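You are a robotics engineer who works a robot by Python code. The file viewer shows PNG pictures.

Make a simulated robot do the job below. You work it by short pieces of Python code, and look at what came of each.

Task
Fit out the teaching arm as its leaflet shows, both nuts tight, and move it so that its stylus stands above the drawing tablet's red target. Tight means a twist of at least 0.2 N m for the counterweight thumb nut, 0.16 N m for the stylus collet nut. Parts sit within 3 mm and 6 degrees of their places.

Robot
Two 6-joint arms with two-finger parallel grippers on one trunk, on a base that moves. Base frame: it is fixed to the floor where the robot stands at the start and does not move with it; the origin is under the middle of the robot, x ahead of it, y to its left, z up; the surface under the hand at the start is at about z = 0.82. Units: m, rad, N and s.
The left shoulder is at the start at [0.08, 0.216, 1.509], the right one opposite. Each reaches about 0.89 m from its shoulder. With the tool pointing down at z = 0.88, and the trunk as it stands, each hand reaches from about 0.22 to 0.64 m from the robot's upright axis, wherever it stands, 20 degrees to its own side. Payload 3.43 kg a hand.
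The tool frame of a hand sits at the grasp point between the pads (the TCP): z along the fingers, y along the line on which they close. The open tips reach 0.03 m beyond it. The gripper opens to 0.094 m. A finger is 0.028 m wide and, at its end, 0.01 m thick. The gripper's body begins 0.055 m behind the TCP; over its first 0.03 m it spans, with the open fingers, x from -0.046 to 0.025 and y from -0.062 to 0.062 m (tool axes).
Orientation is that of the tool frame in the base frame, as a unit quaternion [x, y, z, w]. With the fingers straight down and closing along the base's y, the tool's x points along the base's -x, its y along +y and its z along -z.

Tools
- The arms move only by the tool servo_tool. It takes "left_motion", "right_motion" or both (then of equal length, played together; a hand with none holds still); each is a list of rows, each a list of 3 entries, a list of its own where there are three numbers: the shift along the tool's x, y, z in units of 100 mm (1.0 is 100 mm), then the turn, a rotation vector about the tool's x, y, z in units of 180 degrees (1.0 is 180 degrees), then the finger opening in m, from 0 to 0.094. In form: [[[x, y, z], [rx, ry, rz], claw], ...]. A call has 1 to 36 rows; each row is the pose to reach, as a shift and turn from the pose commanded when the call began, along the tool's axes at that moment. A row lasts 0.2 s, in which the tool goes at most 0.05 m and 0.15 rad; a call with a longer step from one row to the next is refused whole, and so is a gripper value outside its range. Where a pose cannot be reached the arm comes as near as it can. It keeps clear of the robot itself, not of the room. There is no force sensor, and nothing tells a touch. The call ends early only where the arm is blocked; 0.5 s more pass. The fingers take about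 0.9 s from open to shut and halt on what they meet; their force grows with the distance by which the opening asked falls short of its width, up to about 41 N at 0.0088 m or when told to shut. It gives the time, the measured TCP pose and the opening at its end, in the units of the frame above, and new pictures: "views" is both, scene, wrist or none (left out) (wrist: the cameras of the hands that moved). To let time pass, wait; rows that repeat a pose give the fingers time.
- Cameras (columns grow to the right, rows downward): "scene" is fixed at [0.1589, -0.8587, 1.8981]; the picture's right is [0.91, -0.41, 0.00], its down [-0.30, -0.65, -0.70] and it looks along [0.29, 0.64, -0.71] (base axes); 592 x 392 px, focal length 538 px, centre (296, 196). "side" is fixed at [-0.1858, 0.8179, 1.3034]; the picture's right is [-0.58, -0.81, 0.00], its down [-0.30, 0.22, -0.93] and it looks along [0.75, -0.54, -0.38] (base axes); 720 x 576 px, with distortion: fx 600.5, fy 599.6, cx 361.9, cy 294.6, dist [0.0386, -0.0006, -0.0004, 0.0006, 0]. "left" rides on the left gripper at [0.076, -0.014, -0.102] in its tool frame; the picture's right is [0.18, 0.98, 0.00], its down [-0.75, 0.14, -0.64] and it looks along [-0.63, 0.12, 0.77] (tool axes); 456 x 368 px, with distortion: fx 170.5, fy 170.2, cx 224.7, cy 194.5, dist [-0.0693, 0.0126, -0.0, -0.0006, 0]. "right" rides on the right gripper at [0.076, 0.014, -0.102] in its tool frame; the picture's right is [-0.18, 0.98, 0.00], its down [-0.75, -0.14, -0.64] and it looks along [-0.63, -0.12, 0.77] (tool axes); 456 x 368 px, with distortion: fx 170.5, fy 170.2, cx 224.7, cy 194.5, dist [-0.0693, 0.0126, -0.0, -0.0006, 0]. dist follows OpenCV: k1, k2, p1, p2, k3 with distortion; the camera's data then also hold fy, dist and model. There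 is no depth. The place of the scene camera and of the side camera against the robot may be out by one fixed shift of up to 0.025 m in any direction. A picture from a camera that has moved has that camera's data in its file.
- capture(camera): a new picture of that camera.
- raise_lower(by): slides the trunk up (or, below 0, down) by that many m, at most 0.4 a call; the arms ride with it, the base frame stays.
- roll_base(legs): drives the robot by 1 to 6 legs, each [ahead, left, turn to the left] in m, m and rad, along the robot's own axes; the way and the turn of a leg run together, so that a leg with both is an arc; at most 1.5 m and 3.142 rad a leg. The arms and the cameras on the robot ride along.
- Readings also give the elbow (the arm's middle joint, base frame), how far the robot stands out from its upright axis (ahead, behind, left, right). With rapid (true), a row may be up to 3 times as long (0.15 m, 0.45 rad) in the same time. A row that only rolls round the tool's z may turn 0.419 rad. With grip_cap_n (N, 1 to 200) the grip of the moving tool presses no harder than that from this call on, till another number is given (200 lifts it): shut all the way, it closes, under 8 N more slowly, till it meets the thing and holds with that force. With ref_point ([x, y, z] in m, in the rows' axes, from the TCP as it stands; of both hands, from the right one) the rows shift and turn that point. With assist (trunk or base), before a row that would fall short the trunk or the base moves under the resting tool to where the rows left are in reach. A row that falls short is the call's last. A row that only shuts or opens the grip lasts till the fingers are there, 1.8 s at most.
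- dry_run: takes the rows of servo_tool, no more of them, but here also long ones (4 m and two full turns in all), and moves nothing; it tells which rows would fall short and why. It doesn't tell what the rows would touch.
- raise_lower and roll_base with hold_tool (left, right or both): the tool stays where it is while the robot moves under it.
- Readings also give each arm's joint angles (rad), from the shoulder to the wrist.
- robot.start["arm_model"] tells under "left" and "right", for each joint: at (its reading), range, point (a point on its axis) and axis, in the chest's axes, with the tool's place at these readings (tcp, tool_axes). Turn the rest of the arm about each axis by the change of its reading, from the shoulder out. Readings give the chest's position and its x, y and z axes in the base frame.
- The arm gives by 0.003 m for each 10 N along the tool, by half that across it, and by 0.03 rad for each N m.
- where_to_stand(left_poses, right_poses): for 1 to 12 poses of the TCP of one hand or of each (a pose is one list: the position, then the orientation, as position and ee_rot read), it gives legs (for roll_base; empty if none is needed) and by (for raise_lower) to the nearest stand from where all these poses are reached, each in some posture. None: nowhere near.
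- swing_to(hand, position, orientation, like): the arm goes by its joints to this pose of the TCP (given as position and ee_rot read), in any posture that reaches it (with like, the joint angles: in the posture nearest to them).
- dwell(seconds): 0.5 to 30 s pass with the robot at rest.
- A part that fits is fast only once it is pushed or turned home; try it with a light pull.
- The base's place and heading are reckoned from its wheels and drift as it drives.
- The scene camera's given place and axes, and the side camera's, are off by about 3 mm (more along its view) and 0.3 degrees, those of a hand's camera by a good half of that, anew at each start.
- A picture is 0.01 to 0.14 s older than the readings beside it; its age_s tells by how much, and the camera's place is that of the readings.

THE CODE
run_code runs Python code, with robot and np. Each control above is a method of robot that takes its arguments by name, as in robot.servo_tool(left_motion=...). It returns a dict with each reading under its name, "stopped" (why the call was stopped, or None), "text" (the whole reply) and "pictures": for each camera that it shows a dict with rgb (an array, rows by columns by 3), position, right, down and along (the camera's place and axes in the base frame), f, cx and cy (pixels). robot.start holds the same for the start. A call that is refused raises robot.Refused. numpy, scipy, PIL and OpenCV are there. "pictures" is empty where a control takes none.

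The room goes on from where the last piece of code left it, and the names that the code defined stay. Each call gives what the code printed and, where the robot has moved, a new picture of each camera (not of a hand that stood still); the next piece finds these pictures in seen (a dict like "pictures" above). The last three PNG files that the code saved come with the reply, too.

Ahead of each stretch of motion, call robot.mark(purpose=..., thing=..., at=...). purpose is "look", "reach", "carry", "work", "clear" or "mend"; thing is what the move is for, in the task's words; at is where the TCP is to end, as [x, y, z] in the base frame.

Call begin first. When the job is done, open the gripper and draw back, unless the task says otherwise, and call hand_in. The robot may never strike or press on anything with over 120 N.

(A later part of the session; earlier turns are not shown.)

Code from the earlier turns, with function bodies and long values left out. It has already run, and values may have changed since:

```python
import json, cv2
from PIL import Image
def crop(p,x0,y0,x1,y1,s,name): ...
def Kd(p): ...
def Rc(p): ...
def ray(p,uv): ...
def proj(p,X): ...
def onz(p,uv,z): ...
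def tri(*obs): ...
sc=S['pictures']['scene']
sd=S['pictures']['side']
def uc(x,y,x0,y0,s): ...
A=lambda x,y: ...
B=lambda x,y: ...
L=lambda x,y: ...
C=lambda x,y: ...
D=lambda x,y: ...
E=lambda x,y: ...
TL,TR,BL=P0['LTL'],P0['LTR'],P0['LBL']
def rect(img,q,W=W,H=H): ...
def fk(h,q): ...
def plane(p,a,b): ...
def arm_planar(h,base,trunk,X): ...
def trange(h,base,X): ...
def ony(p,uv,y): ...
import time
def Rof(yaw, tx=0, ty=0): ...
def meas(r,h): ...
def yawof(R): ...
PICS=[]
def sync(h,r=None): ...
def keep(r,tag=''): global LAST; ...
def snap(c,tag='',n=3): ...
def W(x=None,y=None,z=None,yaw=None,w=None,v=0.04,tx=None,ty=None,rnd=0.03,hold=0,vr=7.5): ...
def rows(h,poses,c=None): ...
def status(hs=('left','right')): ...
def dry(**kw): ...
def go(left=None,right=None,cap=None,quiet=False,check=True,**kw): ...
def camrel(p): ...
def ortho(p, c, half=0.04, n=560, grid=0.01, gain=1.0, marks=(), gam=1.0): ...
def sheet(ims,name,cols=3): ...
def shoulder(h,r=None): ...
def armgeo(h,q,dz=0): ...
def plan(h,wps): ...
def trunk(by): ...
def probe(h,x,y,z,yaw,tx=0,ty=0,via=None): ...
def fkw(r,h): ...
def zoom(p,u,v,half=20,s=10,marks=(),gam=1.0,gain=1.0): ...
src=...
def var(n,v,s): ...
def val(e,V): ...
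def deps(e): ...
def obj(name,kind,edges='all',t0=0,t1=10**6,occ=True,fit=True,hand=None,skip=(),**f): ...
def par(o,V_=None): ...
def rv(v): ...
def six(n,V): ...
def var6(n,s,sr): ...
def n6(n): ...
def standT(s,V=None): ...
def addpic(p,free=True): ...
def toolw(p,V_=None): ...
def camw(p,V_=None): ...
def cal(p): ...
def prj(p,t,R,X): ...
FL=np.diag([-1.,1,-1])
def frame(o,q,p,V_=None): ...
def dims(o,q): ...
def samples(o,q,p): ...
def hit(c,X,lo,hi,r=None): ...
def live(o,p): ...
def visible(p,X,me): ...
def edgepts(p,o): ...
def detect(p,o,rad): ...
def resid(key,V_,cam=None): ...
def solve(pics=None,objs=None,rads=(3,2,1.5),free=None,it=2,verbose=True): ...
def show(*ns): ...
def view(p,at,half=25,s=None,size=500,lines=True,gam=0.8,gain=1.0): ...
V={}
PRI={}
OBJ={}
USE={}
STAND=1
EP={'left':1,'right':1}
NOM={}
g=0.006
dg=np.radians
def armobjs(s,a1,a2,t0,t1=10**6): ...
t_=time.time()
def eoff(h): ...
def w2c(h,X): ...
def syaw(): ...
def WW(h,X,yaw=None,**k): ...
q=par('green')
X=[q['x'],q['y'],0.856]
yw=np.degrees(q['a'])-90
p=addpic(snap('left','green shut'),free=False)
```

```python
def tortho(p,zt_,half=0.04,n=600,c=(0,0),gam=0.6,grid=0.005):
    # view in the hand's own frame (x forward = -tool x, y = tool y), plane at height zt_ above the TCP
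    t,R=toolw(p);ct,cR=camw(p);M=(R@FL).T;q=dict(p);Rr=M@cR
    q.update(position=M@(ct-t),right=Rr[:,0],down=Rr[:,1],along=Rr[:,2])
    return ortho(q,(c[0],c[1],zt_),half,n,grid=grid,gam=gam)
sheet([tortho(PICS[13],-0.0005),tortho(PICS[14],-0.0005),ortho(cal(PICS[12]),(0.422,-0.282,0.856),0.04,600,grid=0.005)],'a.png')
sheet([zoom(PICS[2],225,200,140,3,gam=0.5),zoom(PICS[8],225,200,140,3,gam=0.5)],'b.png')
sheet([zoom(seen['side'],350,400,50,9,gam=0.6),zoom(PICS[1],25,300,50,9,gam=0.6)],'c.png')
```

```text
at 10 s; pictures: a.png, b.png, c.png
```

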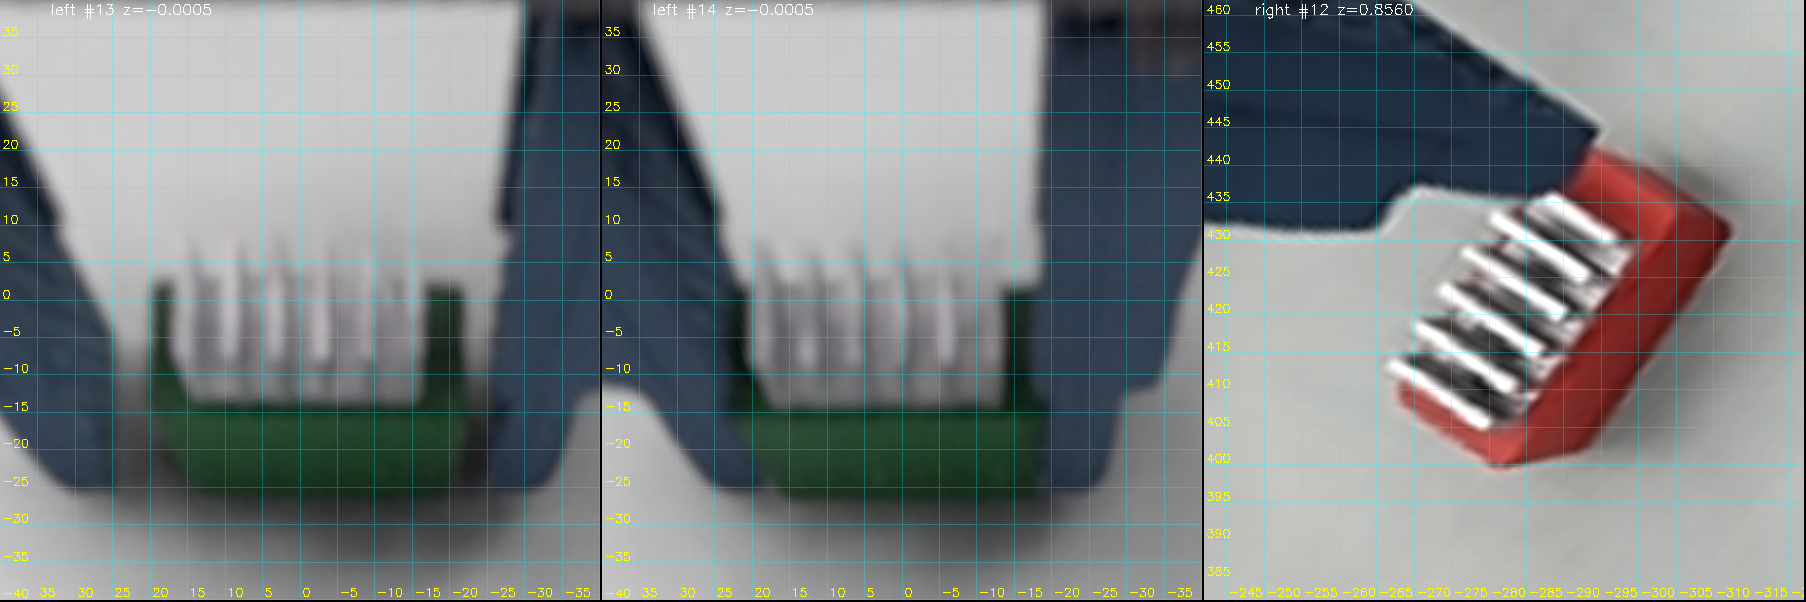

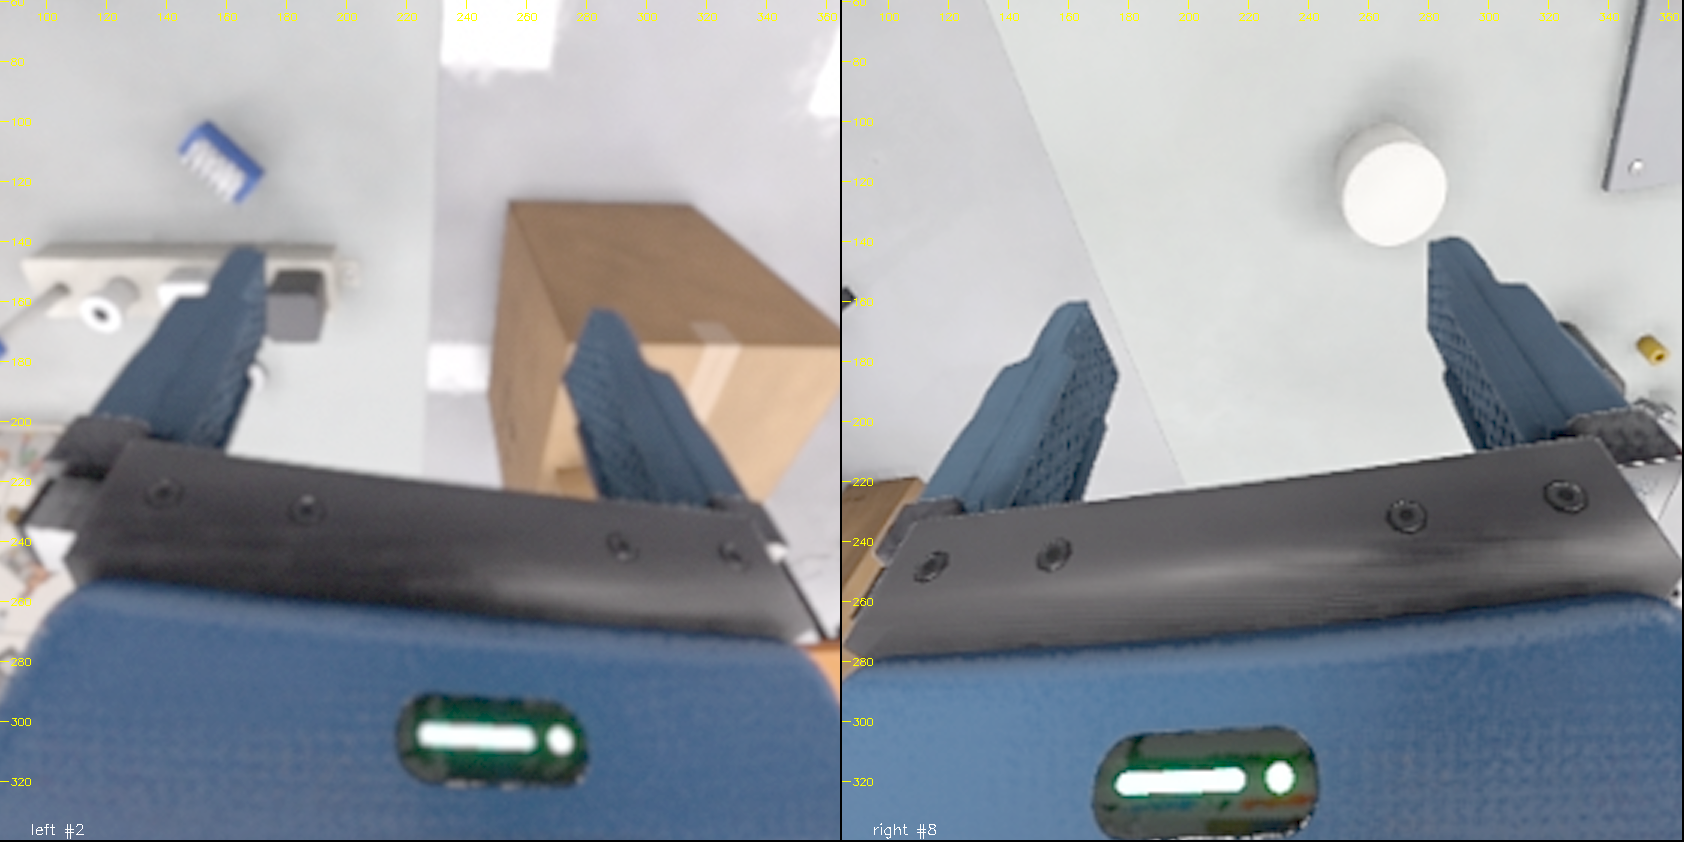

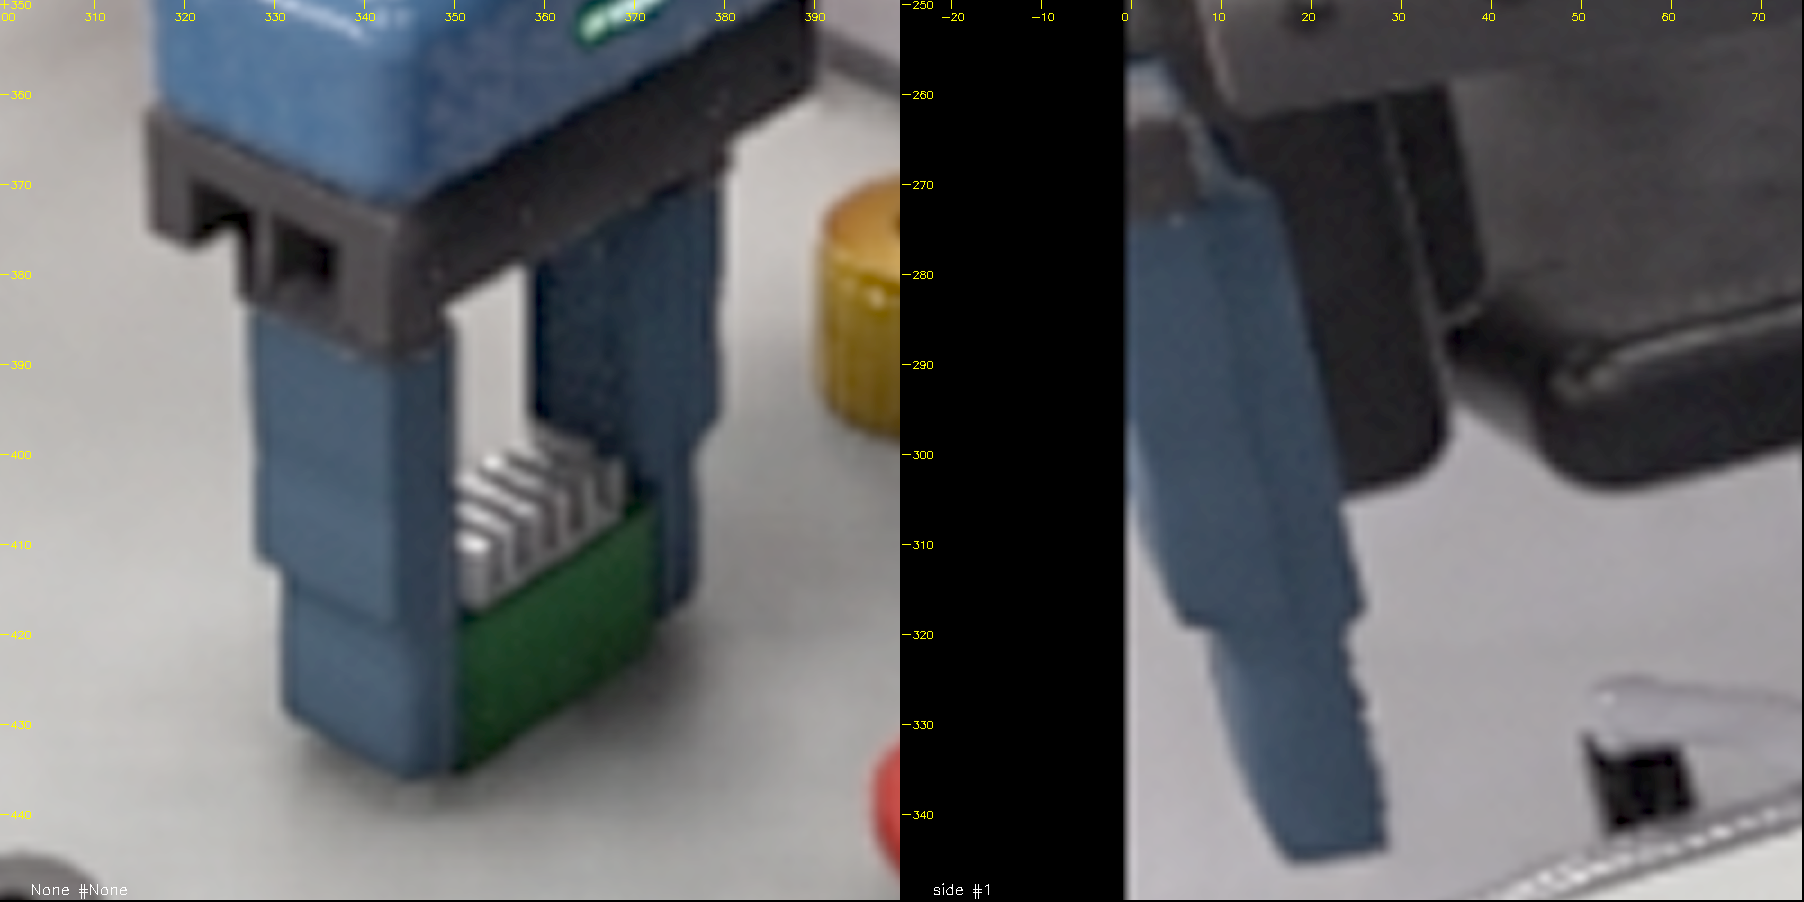

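```python
ims=[zoom(PICS[7],u,v,10,15,gam=0.45,gain=1.5) for u,v in[(139,224),(186,229),(292,241),(329,244)]]
ims+=[zoom(PICS[8],u,v,10,15,gam=0.45,gain=1.5) for u,v in[(114,248),(155,244),(272,231),(326,225)]]
sheet(ims,'a.png',4)
ims=[zoom(PICS[i],u,v,10,15,gam=0.7) for i,u,v in[(7,170,146),(7,285,166),(9,182,148),(9,276,164),(8,164,163),(8,283,143),(10,175,161),(10,272,144)]]
sheet(ims,'b.png',4)
print([PICS[i]['w'] for i in(7,9,8,10)])
```

```text
[0.0939, 0.0747, 0.0942, 0.075]
at 10 s; pictures: a.png, b.png
```

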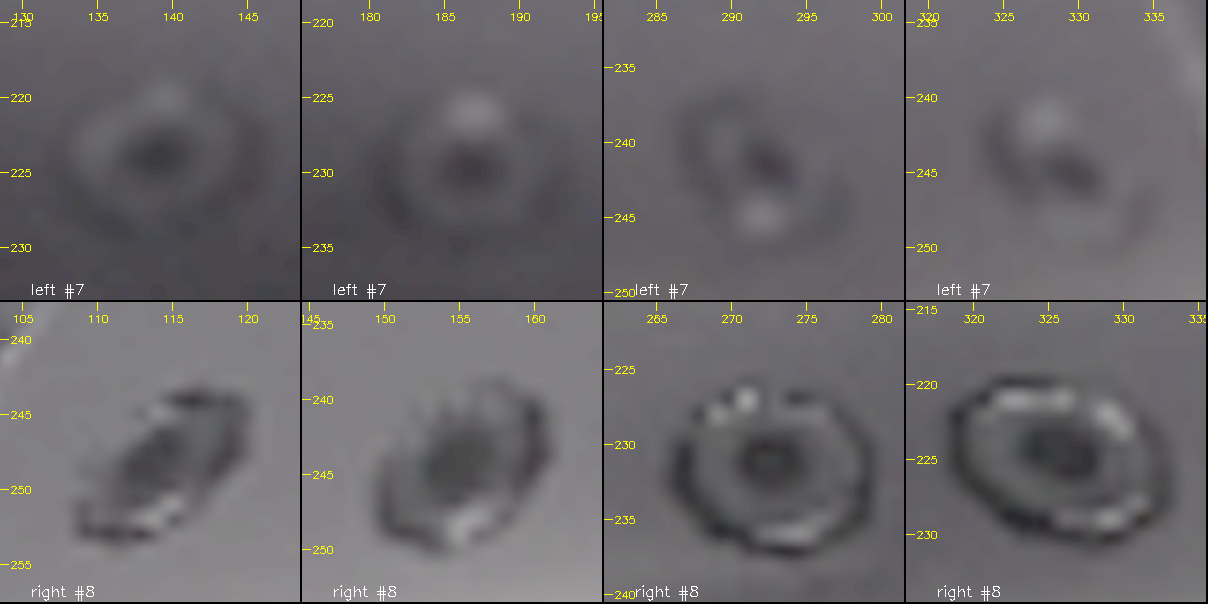

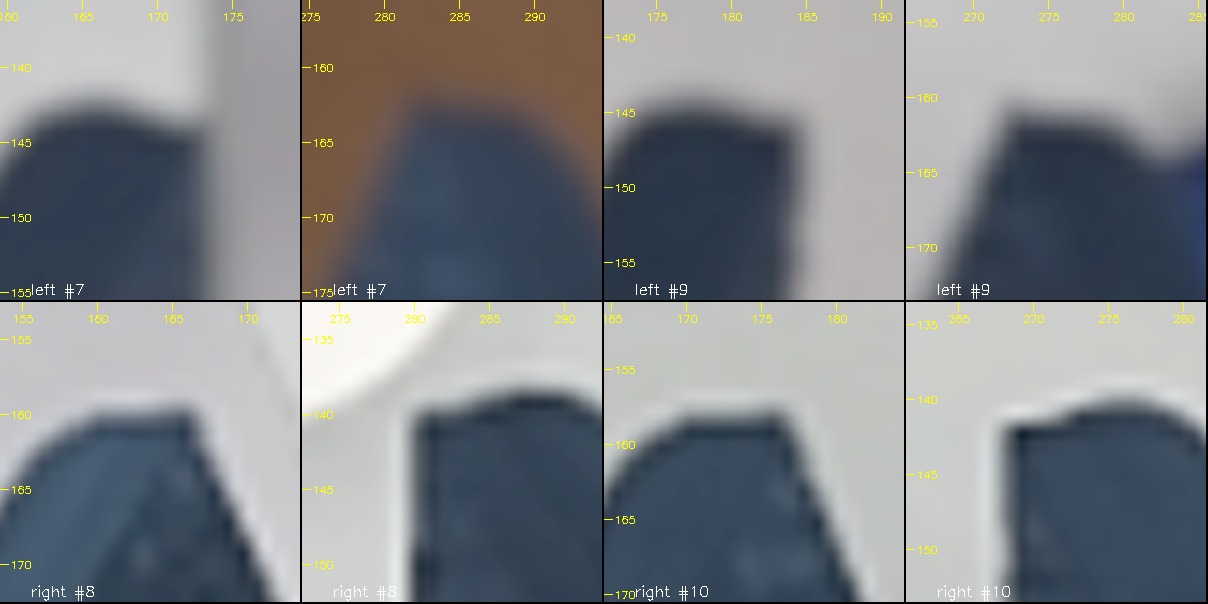

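```python
src=src.replace("            for n,j in ix.items():m,s=PRI[n]","""            for fn,dp in EXTRA.values():
                ds=[d for d in dp if d in ix]
                if not ds:continue
                r=np.atleast_1d(fn());J=np.zeros((len(r),len(ds)));jj=[ix[d] for d in ds]
                for j,d in enumerate(ds):v=V[d];V[d]=v+1e-6;J[:,j]=(np.atleast_1d(fn())-r)/1e-6;V[d]=v
                Hs[np.ix_(jj,jj)]+=J.T@J;g[jj]+=J.T@r
            for n,j in ix.items():m,s=PRI[n]""")
exec(src);open('fitlib.py','w').write(src)
EXTRA={}
var('scx',0.025,0.005);var('scz',-0.065,0.01);var('scy1',0.023,0.01);var('scy2',0.043,0.01);var('fx',0.011,0.003);var('fz',0.030,0.0005);var('fd',0,0.0005)
def mk(h,i,scr,tips):
    def f():
        ht,hr=six('H'+h,V);t=NOM[h][0]+ht;R=rv(hr)@NOM[h][1]
        X=[[V['scx'],y,V['scz']] for y in(-V['scy2'],-V['scy1'],V['scy1'],V['scy2'])]+[[V['fx'],s*(w/2+V['fd']),V['fz']] for w in(0.094,0.075) for s in(-1,1)]
        return ((prj(PICS[i],t,R,np.array(X))-np.array(scr+tips))/0.35).ravel()
    EXTRA['grip'+h]=(f,n6('H'+h)+['scx','scz','scy1','scy2','fx','fz','fd'])
mk('left',7,[(139.0,223.9),(186.8,229.6),(292.2,241.5),(329.3,244.9)],[(172.7,143.6),(281.8,162.0),(184.8,145.1),(272.3,160.5)])
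mk('right',8,[(114.2,248.1),(155.0,244.1),(272.6,231.2),(325.8,224.8)],[(166.5,159.7),(279.4,139.8),(176.8,157.8),(267.6,141.6)])
for h in('left','right'):
    for a in'xyz':PRI['H'+h+a]=(0,0.003)
for n in('green','greensink'):OBJ[n]['t1']=14
obj('thumb','cyl',x='thumb_x',y='thumb_y',z0=(0.824,0.002),h=(0.0097,0.002),r='thumb_r')
PRI['padh']=(0.003,0.0005);V['padh']=0.003;V['padw']=0.026
solve(rads=(2,2,1.5,1.5))
show('Hleft','Hright','scx','scz','scy1','scy2','fx','fz','fd','zt','green','red','blue','w1','cnut','thumb','padG','plate')
for k in('gripleft','gripright'):print((EXTRA[k][0]()*0.35).round(2))
for i in range(9,15):print(i,six('p%d'%i,V)[0]*1000,np.degrees(six('p%d'%i,V)[1]),(toolw(PICS[i])[0]-PICS[i]['cmd'][:3])*1000)
sheet([tortho(PICS[13],-0.0005),tortho(PICS[14],-0.0005)],'a.png')
```

```text
fit: 109 blocks, median |r| 0.21 px
Hleft [ 0.71 -2.92 -1.33] [-0.14  0.08 -0.02] sd [0.8 0.2 0.9]
Hright [-3.71  0.12  3.32] [ 0.05  0.01 -0.04] sd [0.8 0.2 0.9]
scx 23.37(0.92)
scz -63.26(0.75)
scy1 21.47(0.25)
scy2 39.13(0.44)
fx 12.95(0.83)
fz 29.89(0.48)
fd 0.42(0.30)
zt 818.85(0.92)
green x=377.4(0.8) y=423.2(0.4) z0=818.9(0.9) h=26.9(0.2) lx=44.7(0.1) ly=18.5(0.2) a=103.2(0.4) views [2, 9, 11, 0, 1, 13]
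red x=422.2(0.7) y=-282.3(0.6) z0=818.9(0.9) h=26.9(0.2) lx=44.7(0.1) ly=18.5(0.2) a=-34.3(0.5) views [3, 10, 12, 0, 1]
blue x=454.8(0.9) y=610.1(0.5) z0=818.9(0.9) h=26.9(0.2) lx=44.7(0.1) ly=18.5(0.2) a=54.1(0.8) views [2, 7, 0, 1]
w1 x=323.9(0.8) y=312.8(0.4) z0=818.9(0.9) h=11.3(0.2) r=18.3(0.1) views [9, 11, 0, 1, 13, 14]
cnut x=405.9(0.8) y=318.9(0.4) z0=818.9(0.9) h=30.7(0.2) r=18.3(0.1) views [9, 11, 0, 1, 13, 14]
thumb x=357.5(0.8) y=523.0(0.4) z0=824.4(0.9) h=7.9(0.2) r=12.4(0.1) views [2, 9, 11, 0, 1, 13, 14]
padG x=646.8 y=16.5 z0=827.8 h=5.2(0.2) lx=51.9(0.4) ly=25.3(0.3) a=9.2(0.1) views [8, 9, 1]
plate x=532.7(0.8) y=64.5(0.4) z0=818.9(0.9) h=8.9(0.1) lx=348.1(0.7) ly=400.6(0.5) a=9.2(0.1) views [3, 8, 9, 10, 11, 1, 13, 14]
[-0.2   0.05 -0.19  0.21 -0.08 -0.26 -0.08 -0.11  0.84 -0.11  0.17  0.06  0.29  0.25 -0.33 -0.26]
[-0.15  0.1  -0.07  0.19 -0.13  0.1  -0.26 -0.28 -0.04 -0.08  0.77 -0.01  0.16 -0.13  0.49  0.17]
9 [0.4323 0.2778 0.2933] [-0.0352  0.0286 -0.052 ] [-2.1213  1.0843  2.0794]
10 [ 1.0286 -0.1947 -0.3914] [-0.0235  0.027   0.0656] [-3.3303 -1.4489 -0.0214]
11 [-0.3138  0.814   0.3959] [ 0.0074 -0.032  -0.0215] [0.4309 0.0734 1.6316]
12 [-0.1498  0.4983 -0.4357] [ 0.0146 -0.0223 -0.0127] [-0.2327 -0.7599 -0.1325]
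13 [-0.4897  0.1099 -0.2158] [ 0.0352 -0.0204  0.0032] [0.0706 0.953  0.6072]
14 [-0.1163 -0.7809  0.7881] [-0.0121 -0.0103  0.021 ] [-0.0503  0.4737  0.5527]
at 10 s; pictures: a.png
```

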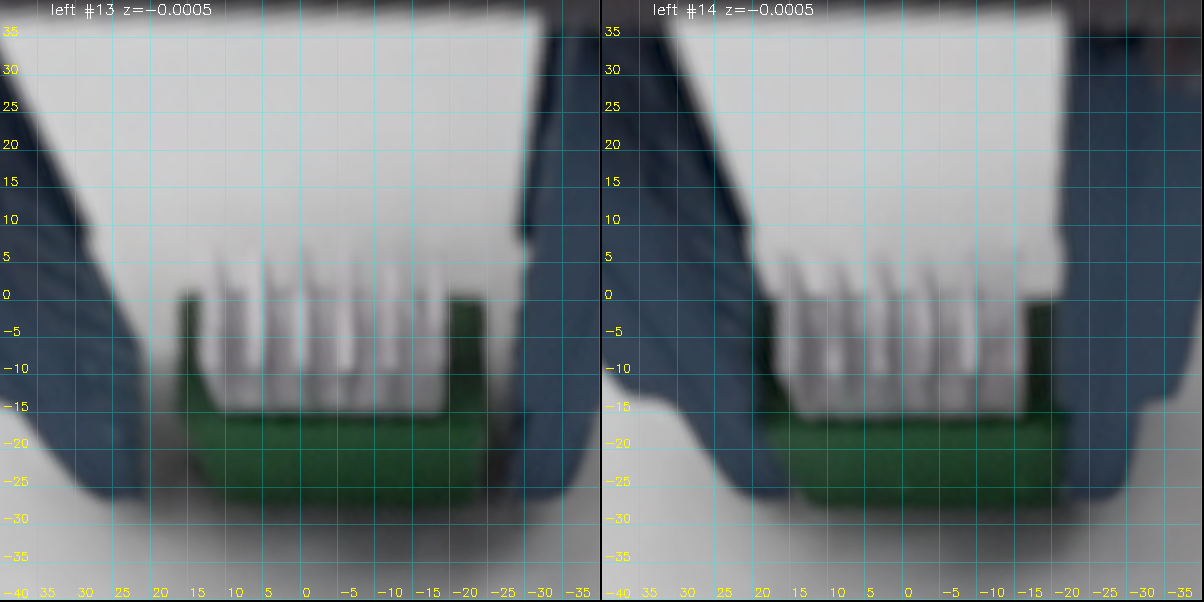

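```python
def hold(name,h,p,zsup,kind,yfix=True,**f):
    t,R=toolw(p);z=val(zsup,V)-t[2]
    f.setdefault('x',(0,0.004));f.setdefault('y',0. if yfix else (0,0.001))
    obj(name,kind,hand=h,t0=p['id'],z0=(z,0.005),**f);o=OBJ[name]
    EXTRA[name]=(lambda:(frame(o,par(o),p)[0][2]-val(zsup,V))/0.0002,p['deps']+o['deps']+deps(zsup))
def local(ps,objs=(),rads=(3,2,1.5),extra=()):
    ids=[p['id'] if isinstance(p,dict) else p for p in ps]
    fr=set(extra)
    for i in ids:
        fr|=set(n6('p%d'%i))
        if USE[i]['cam'] in NOM: fr|={'E%s%d%s'%(USE[i]['cam'],USE[i]['ep'],a) for a in'xyz'}
    for k in objs: fr|={d for d in OBJ[k]['deps'] if d.startswith(k+'_')}
    solve(pics=ids,rads=rads,free=lambda n:n in fr)
def drv_hold(n,h,p):
    hold(n+'H',h,p,'zt','box',h_=0,lx='dl',ly='dw',a=(dg(90),0.005)) if False else None
    t,R=toolw(p);obj(n+'H','box',hand=h,t0=p['id'],x=(0,0.004),y=0.,z0=(V['zt']-t[2],0.005),h='dh',lx='dl',ly='dw',a=(dg(90),0.005));o=OBJ[n+'H']
    EXTRA[n+'H']=(lambda:(frame(o,par(o),p)[0][2]-V['zt'])/0.0002,p['deps']+o['deps']+['zt'])
    obj(n+'Hs','box',hand=h,t0=p['id'],fit=False,x=n+'H_x',y=0.,z0=n+'H_z0+dh',h=0.009,lx=0.032,ly=0.016,a=n+'H_a')
drv_hold('green','left',PICS[14]);local([14],['greenH']);show('greenH')
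def pos(n,top=False):
    q=par(n);return np.array([q['x'],q['y'],q['z0']+(q['h'] if top else 0)])
def tcp_for(n,X,yaw):
    # TCP position that puts the held thing's foot at X
    return np.array(X)-Rof(yaw)@FL@pos(n)
PG=pos('padG',True);X=tcp_for('greenH',PG+[0,0,0.028],99.2);print(X)
wl=[W(z=0.915,v=0.025),W(0.38,0.22,0.915,35,rnd=0.08),W(0.52,0.07,0.915,75,rnd=0.06),WW('left',X,99.2,v=0.03)]
robot.mark(purpose='carry',thing='green driver module',at=list(X-[0,0,0.028]))
go(left=wl)
p=addpic(snap('left','green hover'));local([p],['greenH'])
sheet([view(p,'padG',half=90,s=5),view(p,'padG',half=90,s=5,lines=False)],'a.png')
```

```text
fit: 5 blocks, median |r| 0.30 px
greenH x=-1.0(0.2) y=0.0 z0=-36.1(0.2) h=26.9(0.2) lx=44.7(0.1) ly=18.5(0.2) a=90.0(0.3) views [14]
[0.6466 0.0175 0.8972]
left at [0.6486 0.0172 0.8958] yaw,tilt [99.08 -0.07 -0.09] err mm/deg [ 1.43  0.37  0.07 -0.12 -0.07 -0.09] w 0.0452 q [-0.641, 0.607, 0.0, 1.131, 0.0, -1.738, 2.211]
t 14.4 trunk [-0.69, 0.15] chest [0.1095, 0.0489, 1.3616] stopped None
fit: 7 blocks, median |r| 0.40 px
at 14 s; pictures: scene, left, side, a.png
```

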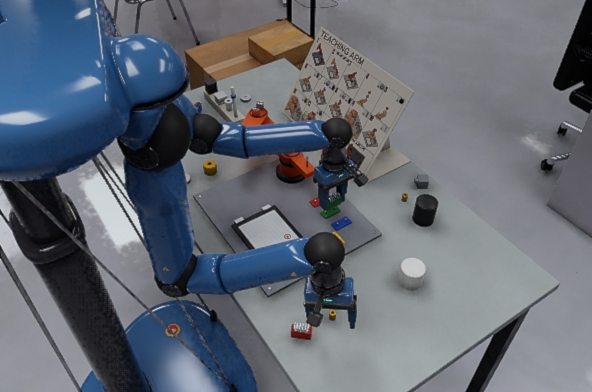

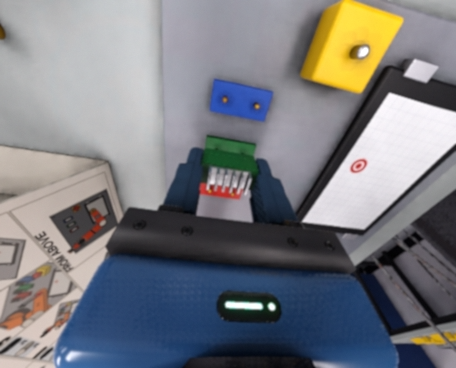

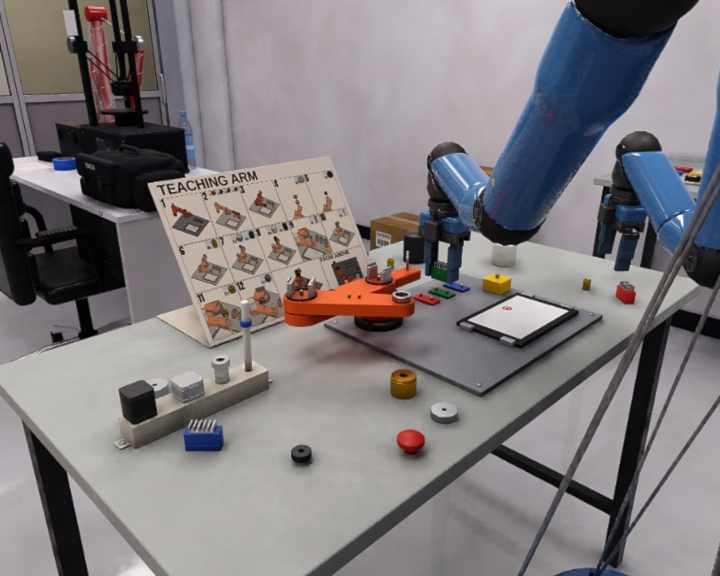

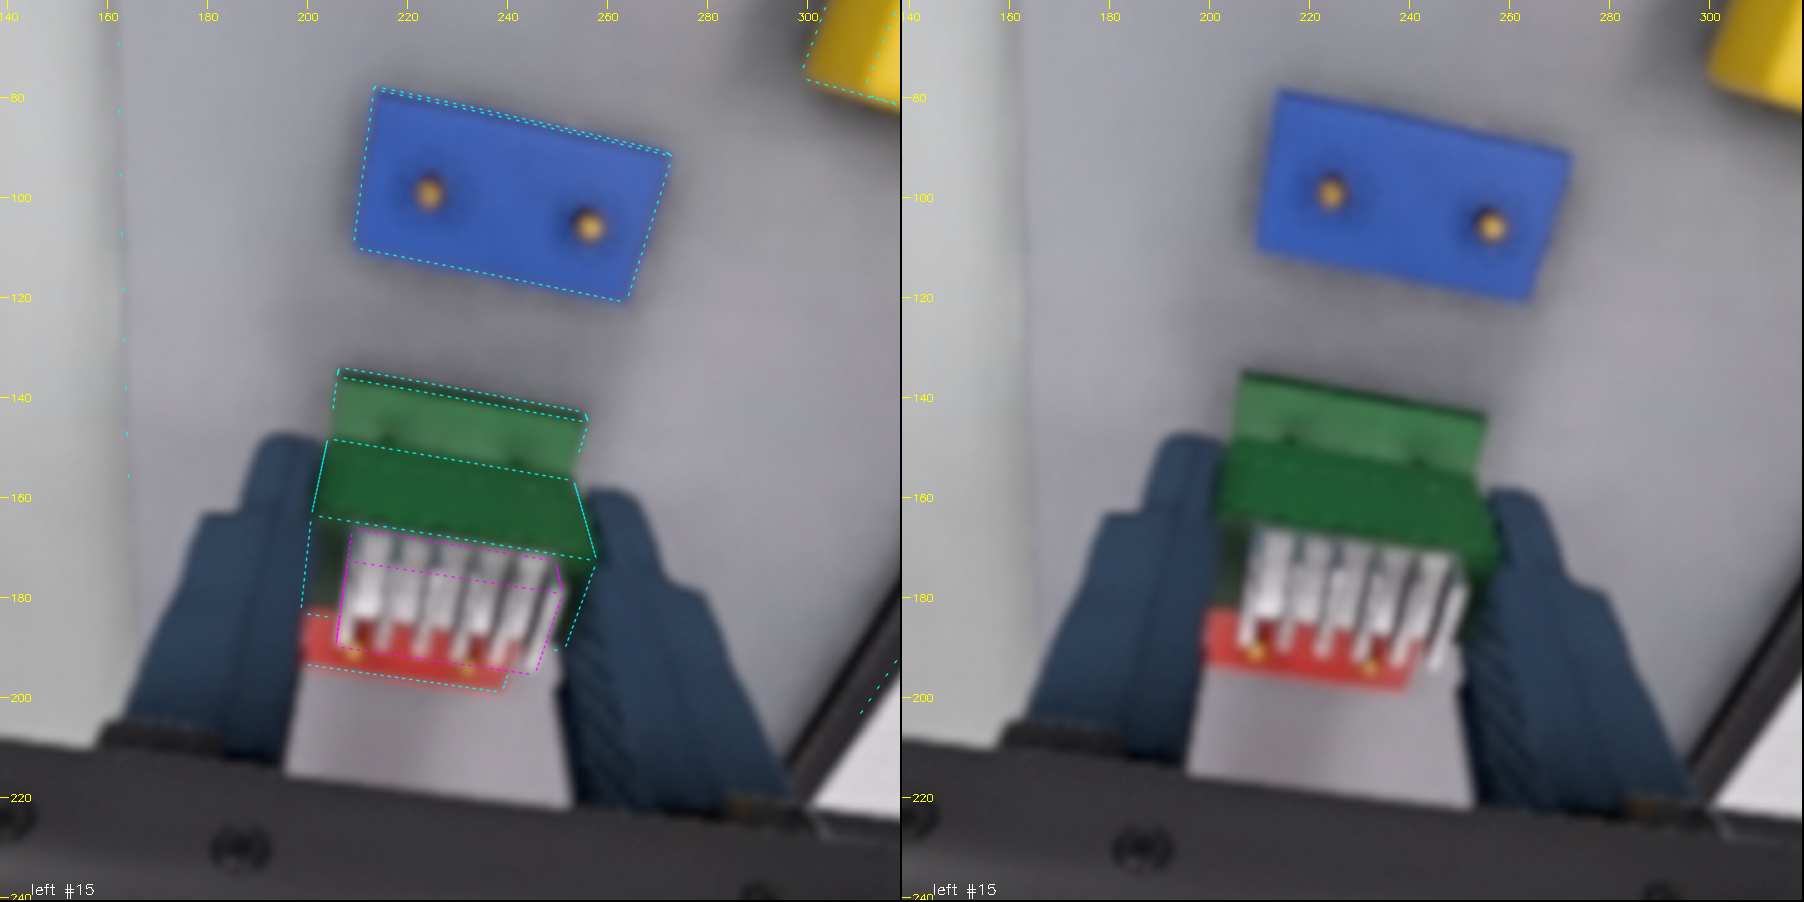

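```python
obj('target','cyl',edges='t',x=(0.503,g),y=(-0.019,g),z0='paper_z0',h=0,r=(0.009,0.002))
solve(pics=[15],rads=(5,4,3),free=lambda n:n.startswith(('paper','target','ybox','p15')))
solve(rads=(2.5,2,1.5))
show('Hleft','Hright','zt','hp','padG','paper','target','ybox','greenH','p15')
sheet([view(15,(228,184),half=230,s=4)[170:1300]],'a.png')
dL=np.array([-0.007,0.013,-0.005])
def leaf(p,s=4.0,box=(0,0,420,300),gam=0.9):
    o=TL+dL;ex=(TR-TL)/420;ey=(BL-TL)/300
    a,b=np.meshgrid(np.arange(box[0],box[2],1/s),np.arange(box[1],box[3],1/s));X=o+a[...,None]*ex+b[...,None]*ey
    t,R=camw(p);uv=prj(p,t,R,X.reshape(-1,3));Xc=(X.reshape(-1,3)-t)@R;uv[(Xc[:,2]<0.02)|((Xc[:,:2]**2).sum(1)>6*Xc[:,2]**2)]=-99
    uv=uv.reshape(a.shape+(2,)).astype(np.float32);im=cv2.remap(p['rgb'],uv[...,0],uv[...,1],cv2.INTER_LANCZOS4)
    return (255*(im/255.)**gam).astype(np.uint8)
sheet([leaf(PICS[15],5,(150,60,430,310))],'b.png')
```

```text
fit: 15 blocks, median |r| 0.26 px
fit: 120 blocks, median |r| 0.21 px
Hleft [ 2.07 -2.88 -1.24] [-0.12  0.   -0.01] sd [0.5 0.2 0.8]
Hright [-2.38  0.    3.39] [ 0.   -0.05 -0.09] sd [0.5 0.2 0.8]
zt 819.18(0.85)
hp 9.07(0.13)
padG x=645.5 y=16.7 z0=828.3 h=5.3(0.2) lx=51.7(0.3) ly=25.3(0.2) a=9.2(0.1) views [8, 9, 1, 15]
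paper x=469.0(0.5) y=-17.4(0.5) z0=838.0(0.9) h=0.0 lx=111.6(0.4) ly=184.8(0.5) a=9.2(0.1) views [3, 9, 1, 15]
target x=504.0(0.5) y=-20.5(0.5) z0=838.0(0.9) h=0.0 r=8.9(0.1) views [1, 15]
ybox x=596.1(0.4) y=-92.1(0.5) z0=828.3 h=26.5(0.2) lx=42.7(0.2) ly=43.2(0.2) a=9.2(0.1) views [3, 8, 10, 1, 15]
greenH x=-2.5(0.5) y=0.0 z0=-35.8(0.9) h=27.1(0.2) lx=44.7(0.1) ly=18.5(0.2) a=90.0(0.3) views [14, 15]
p15 [-0.79  0.01 -0.37] [ 0.04 -0.01 -0.  ] sd [0.4 0.4 0.4]
at 14 s; pictures: a.png, b.png
```

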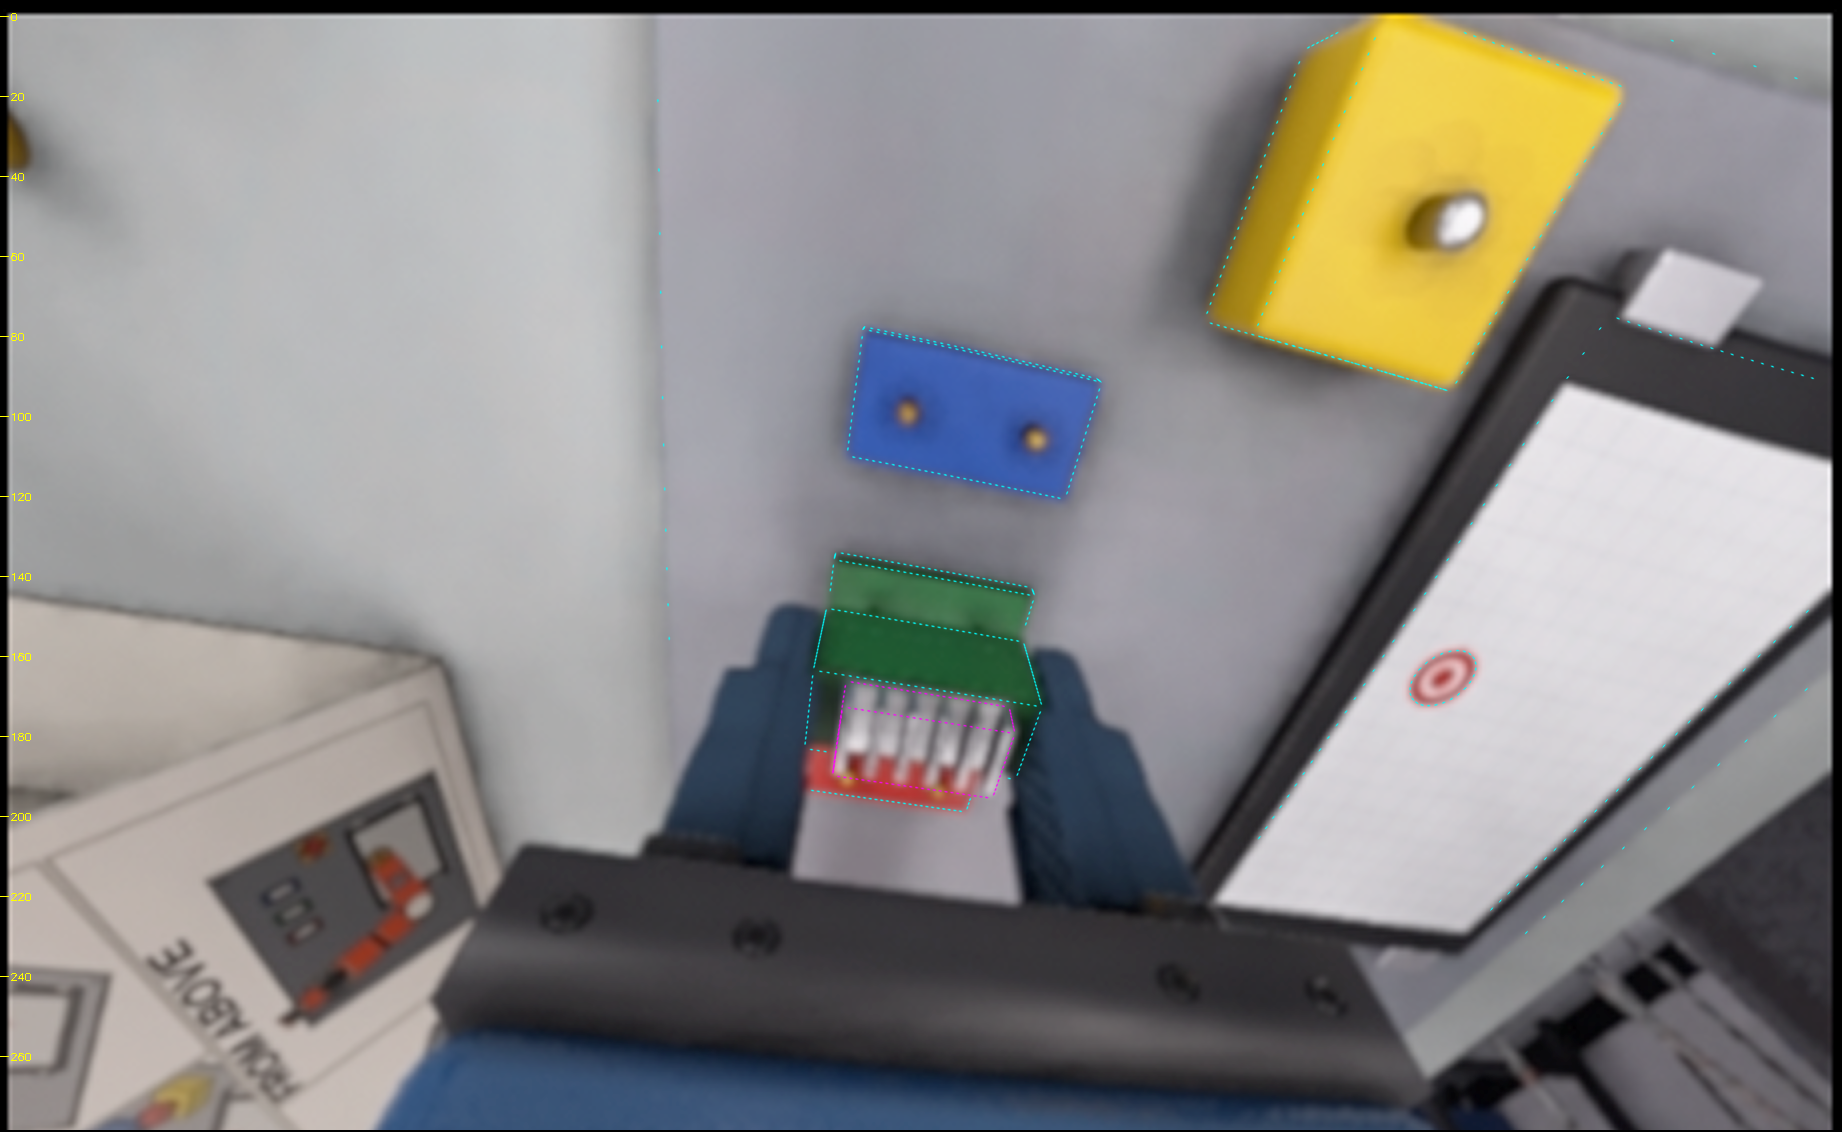

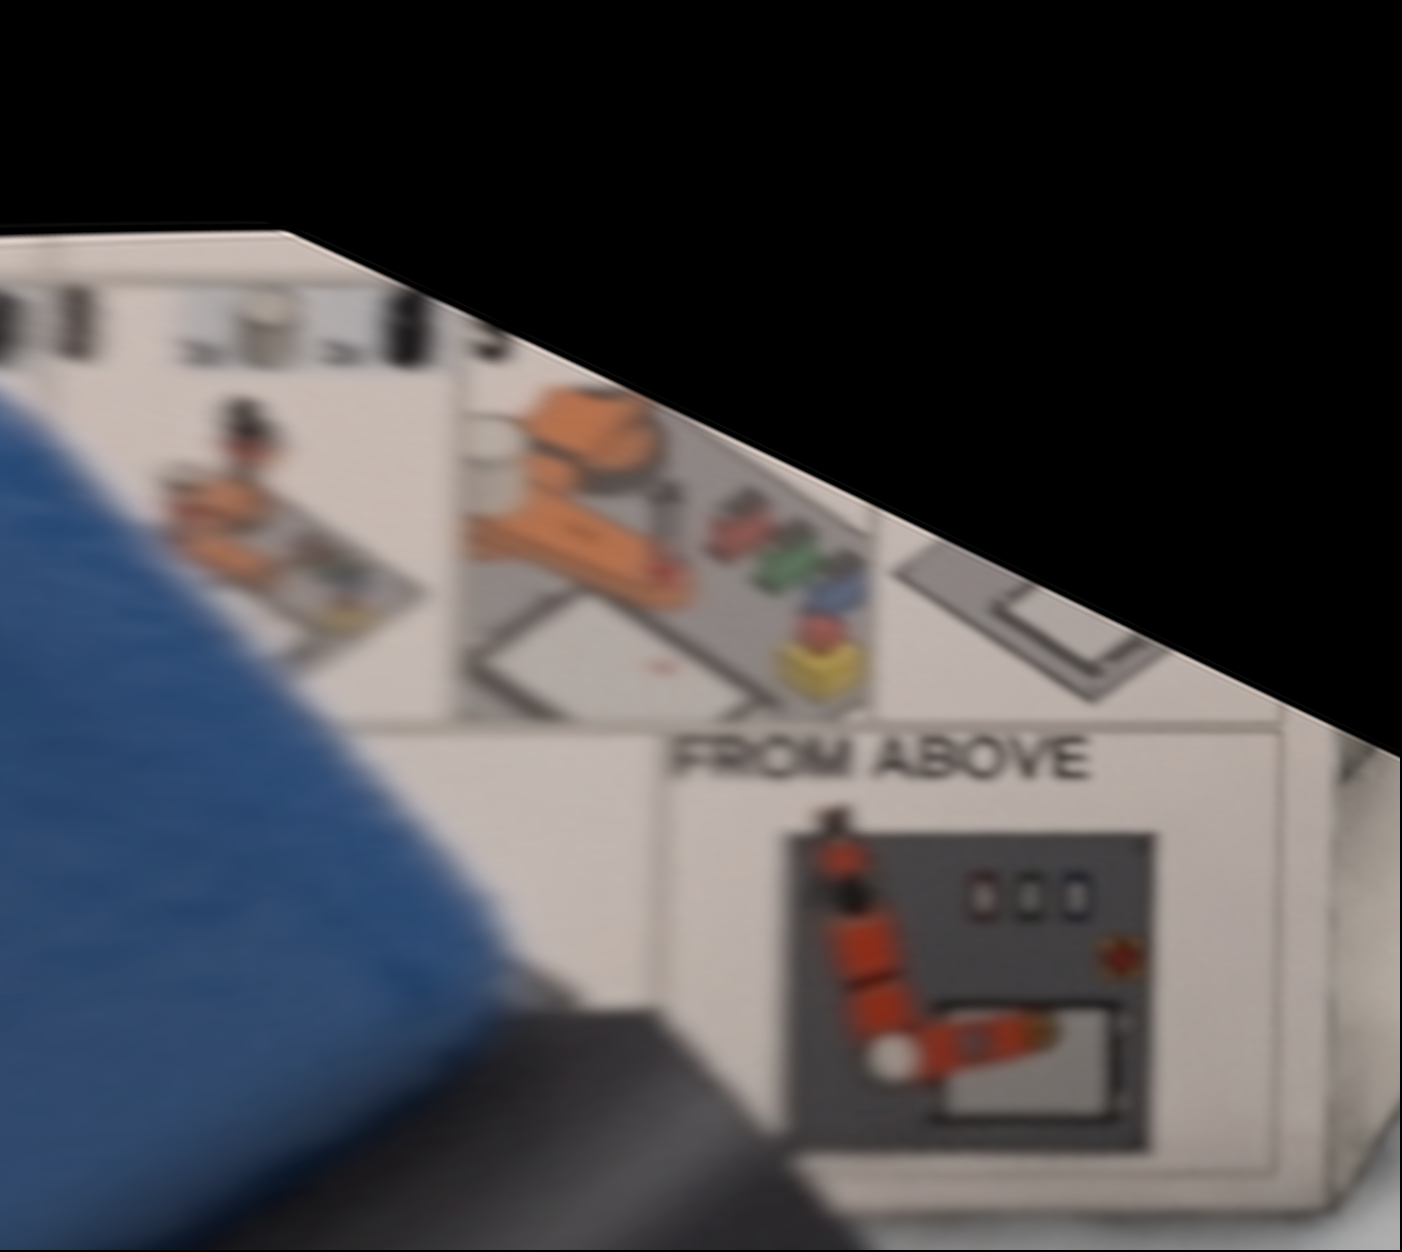

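```python
def ptobs(i,ex,uv,s=0.3):
    p=USE[i];dp=sorted({d for e in ex for d in deps(e)})
    EXTRA[('pt',i,ex)]=(lambda:(prj(p,*camw(p),np.array([[val(e,V) for e in ex]]))[0]-uv)/s,p['deps']+dp)
def reset(n,v,s=None): V[n]=v;PRI[n]=(v,PRI[n][1] if s is None else s)
c15=cal(PICS[15]);a=onz(c15,(389.8,92),0.838);b=onz(cal(PICS[1]),D(490,500),0.838);c=onz(cal(PICS[1]),D(756,597),0.838);d=onz(cal(PICS[1]),D(993,455),0.838)
print(a,b,c,d,np.linalg.norm(a-b),np.linalg.norm(b-c),np.linalg.norm(c-d))
m=(a+c)/2;reset('paper_x',m[0]);reset('paper_y',m[1]);reset('paper_lx',0.114);reset('paper_ly',0.174)
var('padz',0.832,0.003);var('pinz',0.840,0.003);var('pind',0.014,0.002);var('pinu',0,0.0003);var('pinv',0,0.0003)
for k,n in((1,'padR'),(0,'padG'),(-1,'padB')):
    obj(n,'box',edges='t',x='padx-%d*padp*sin(A)'%k,y='pady+%d*padp*cos(A)'%k,z0='padz-0.003',h=0.003,lx='padl',ly='padw',a='A',skip={0})
def pin(k,s): return ('padx+pinu-%d*padp*sin(A)+%d*pind*cos(A)'%(k,s),'pady+pinv+%d*padp*cos(A)+%d*pind*sin(A)'%(k,s),'pinz')
for k,s,uv in[(-1,1,(224.6,99.3)),(-1,-1,(256.7,105.9)),(1,1,(209.3,190.6)),(1,-1,(232.4,193.8))]: ptobs(15,pin(k,s),np.array(uv))
for k,s,uv in[(1,-1,D(310,388)),(0,1,D(333,337)),(0,-1,D(386,356)),(-1,-1,D(460,323))]: ptobs(1,pin(k,s),np.array(uv),0.6)
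obj('epin','cyl',edges='t',x='ybox_x+epu',y='ybox_y+epv',z0='zt+hp+ybox_h',h=(0.010,0.002),r=(0.004,0.001)) if var('epu',0,0.0005) is var('epv',0,0.0005) else 0
solve(pics=[15,1,3,9],rads=(4,3,2),free=lambda n:n.startswith(('paper','target','pad','pin','ep')))
solve(rads=(2,1.5,1.5))
show('Hleft','Hright','zt','hp','padz','pinz','pind','padp','pinu','pinv','padG','paper','target','ybox','epin','greenH','p15')
def foot(n,p):
    o=OBJ[n];t,R=frame(o,par(o),p);return t,np.degrees(np.arctan2(R[1,0],R[0,0]))
print(foot('greenH',PICS[15]),pos('padG',True),np.degrees(V['A']))
sheet([view(15,(290,130),half=150,s=4)[:900],view(1,(490,300),half=80,s=4)],'a.png')
```

```text
[ 0.5356 -0.0875  0.838 ] [0.5081 0.0798 0.838 ] [0.3982 0.0639 0.838 ] [ 0.427  -0.1039  0.838 ] 0.16956487892359873 0.11097897936530994 0.17024971655175264
fit: 16 blocks, median |r| 0.23 px
fit: 124 blocks, median |r| 0.22 px
Hleft [ 1.83 -2.77 -1.37] [-0.09  0.04  0.01] sd [0.5 0.2 0.8]
Hright [-2.59 -0.2   3.22] [-0.06 -0.01 -0.17] sd [0.5 0.2 0.8]
zt 818.97(0.79)
hp 8.77(0.13)
padz 830.99(0.80)
pinz 840.77(0.87)
pind 14.06(0.15)
padp 49.62(0.12)
pinu 0.34(0.17)
pinv -0.83(0.19)
padG x=645.0 y=17.7 z0=828.0 h=3.0 lx=53.4(0.2) ly=29.6(0.2) a=9.2(0.1) views [8, 9, 1, 15]
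paper x=467.9(0.5) y=-11.1(0.5) z0=838.0(0.8) h=0.0 lx=111.5(0.4) ly=172.2(0.5) a=9.2(0.1) views [9, 1, 15]
target x=503.8(0.5) y=-20.3(0.5) z0=838.0(0.8) h=0.0 r=8.9(0.1) views [1, 15]
ybox x=595.8(0.4) y=-92.0(0.5) z0=827.7 h=27.4(0.3) lx=42.5(0.2) ly=43.1(0.2) a=9.2(0.1) views [3, 8, 10, 1, 15]
epin x=596.2 y=-92.0 z0=855.2 h=10.0(0.3) r=2.7(0.1) views [8, 0, 1, 15]
greenH x=-2.3(0.5) y=0.0 z0=-35.8(0.8) h=27.2(0.2) lx=44.6(0.1) ly=18.5(0.2) a=90.0(0.3) views [14, 15]
p15 [-0.9  -0.08 -0.01] [ 0.03 -0.07  0.  ] sd [0.4 0.4 0.4]
(array([0.6487, 0.0146, 0.8601]), np.float64(-170.7979907012876)) [0.645  0.0177 0.831 ] 9.190852193326764
at 14 s; pictures: none, as the robot has not moved
```

```python
_sheet=sheet
def sheet(ims,name,cols=3):
    _sheet(ims,name,cols);im=Image.open(name);m=max(im.size)
    if m>1900: im.resize((im.size[0]*1900//m,im.size[1]*1900//m),Image.LANCZOS).save(name)
for n in('padR','padG','padB'):OBJ[n]['edges']='tb';OBJ[n]['skip']={0,1,9}
solve(rads=(1.5,1.5));show('padz','pinz','padp','pinu','pinv','padG','greenH','p15')
print(foot('greenH',PICS[15]),[val(e,V) for e in pin(0,0)])
sheet([view(15,(232,140),half=70,s=6),view(8,'padG',half=40,s=10)],'a.png')
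```

```text
fit: 118 blocks, median |r| 0.21 px
padz 831.29(0.86)
pinz 840.72(0.88)
padp 49.71(0.16)
pinu 0.28(0.18)
pinv -0.71(0.20)
padG x=645.1 y=17.9 z0=828.3 h=3.0 lx=52.9(0.3) ly=28.3(0.3) a=9.2(0.1) views [8, 15]
greenH x=-2.1(0.5) y=0.0 z0=-35.8(0.8) h=27.2(0.2) lx=44.6(0.1) ly=18.5(0.2) a=90.1(0.3) views [14, 15]
p15 [-0.81  0.13 -0.11] [ 0.01 -0.06  0.04] sd [0.4 0.4 0.4]
(array([0.6487, 0.015 , 0.8601]), np.float64(-170.7463479504098)) [np.float64(0.6454219942045829), np.float64(0.01721226689275028), np.float64(0.840718260537492)]
at 14 s; pictures: a.png
```

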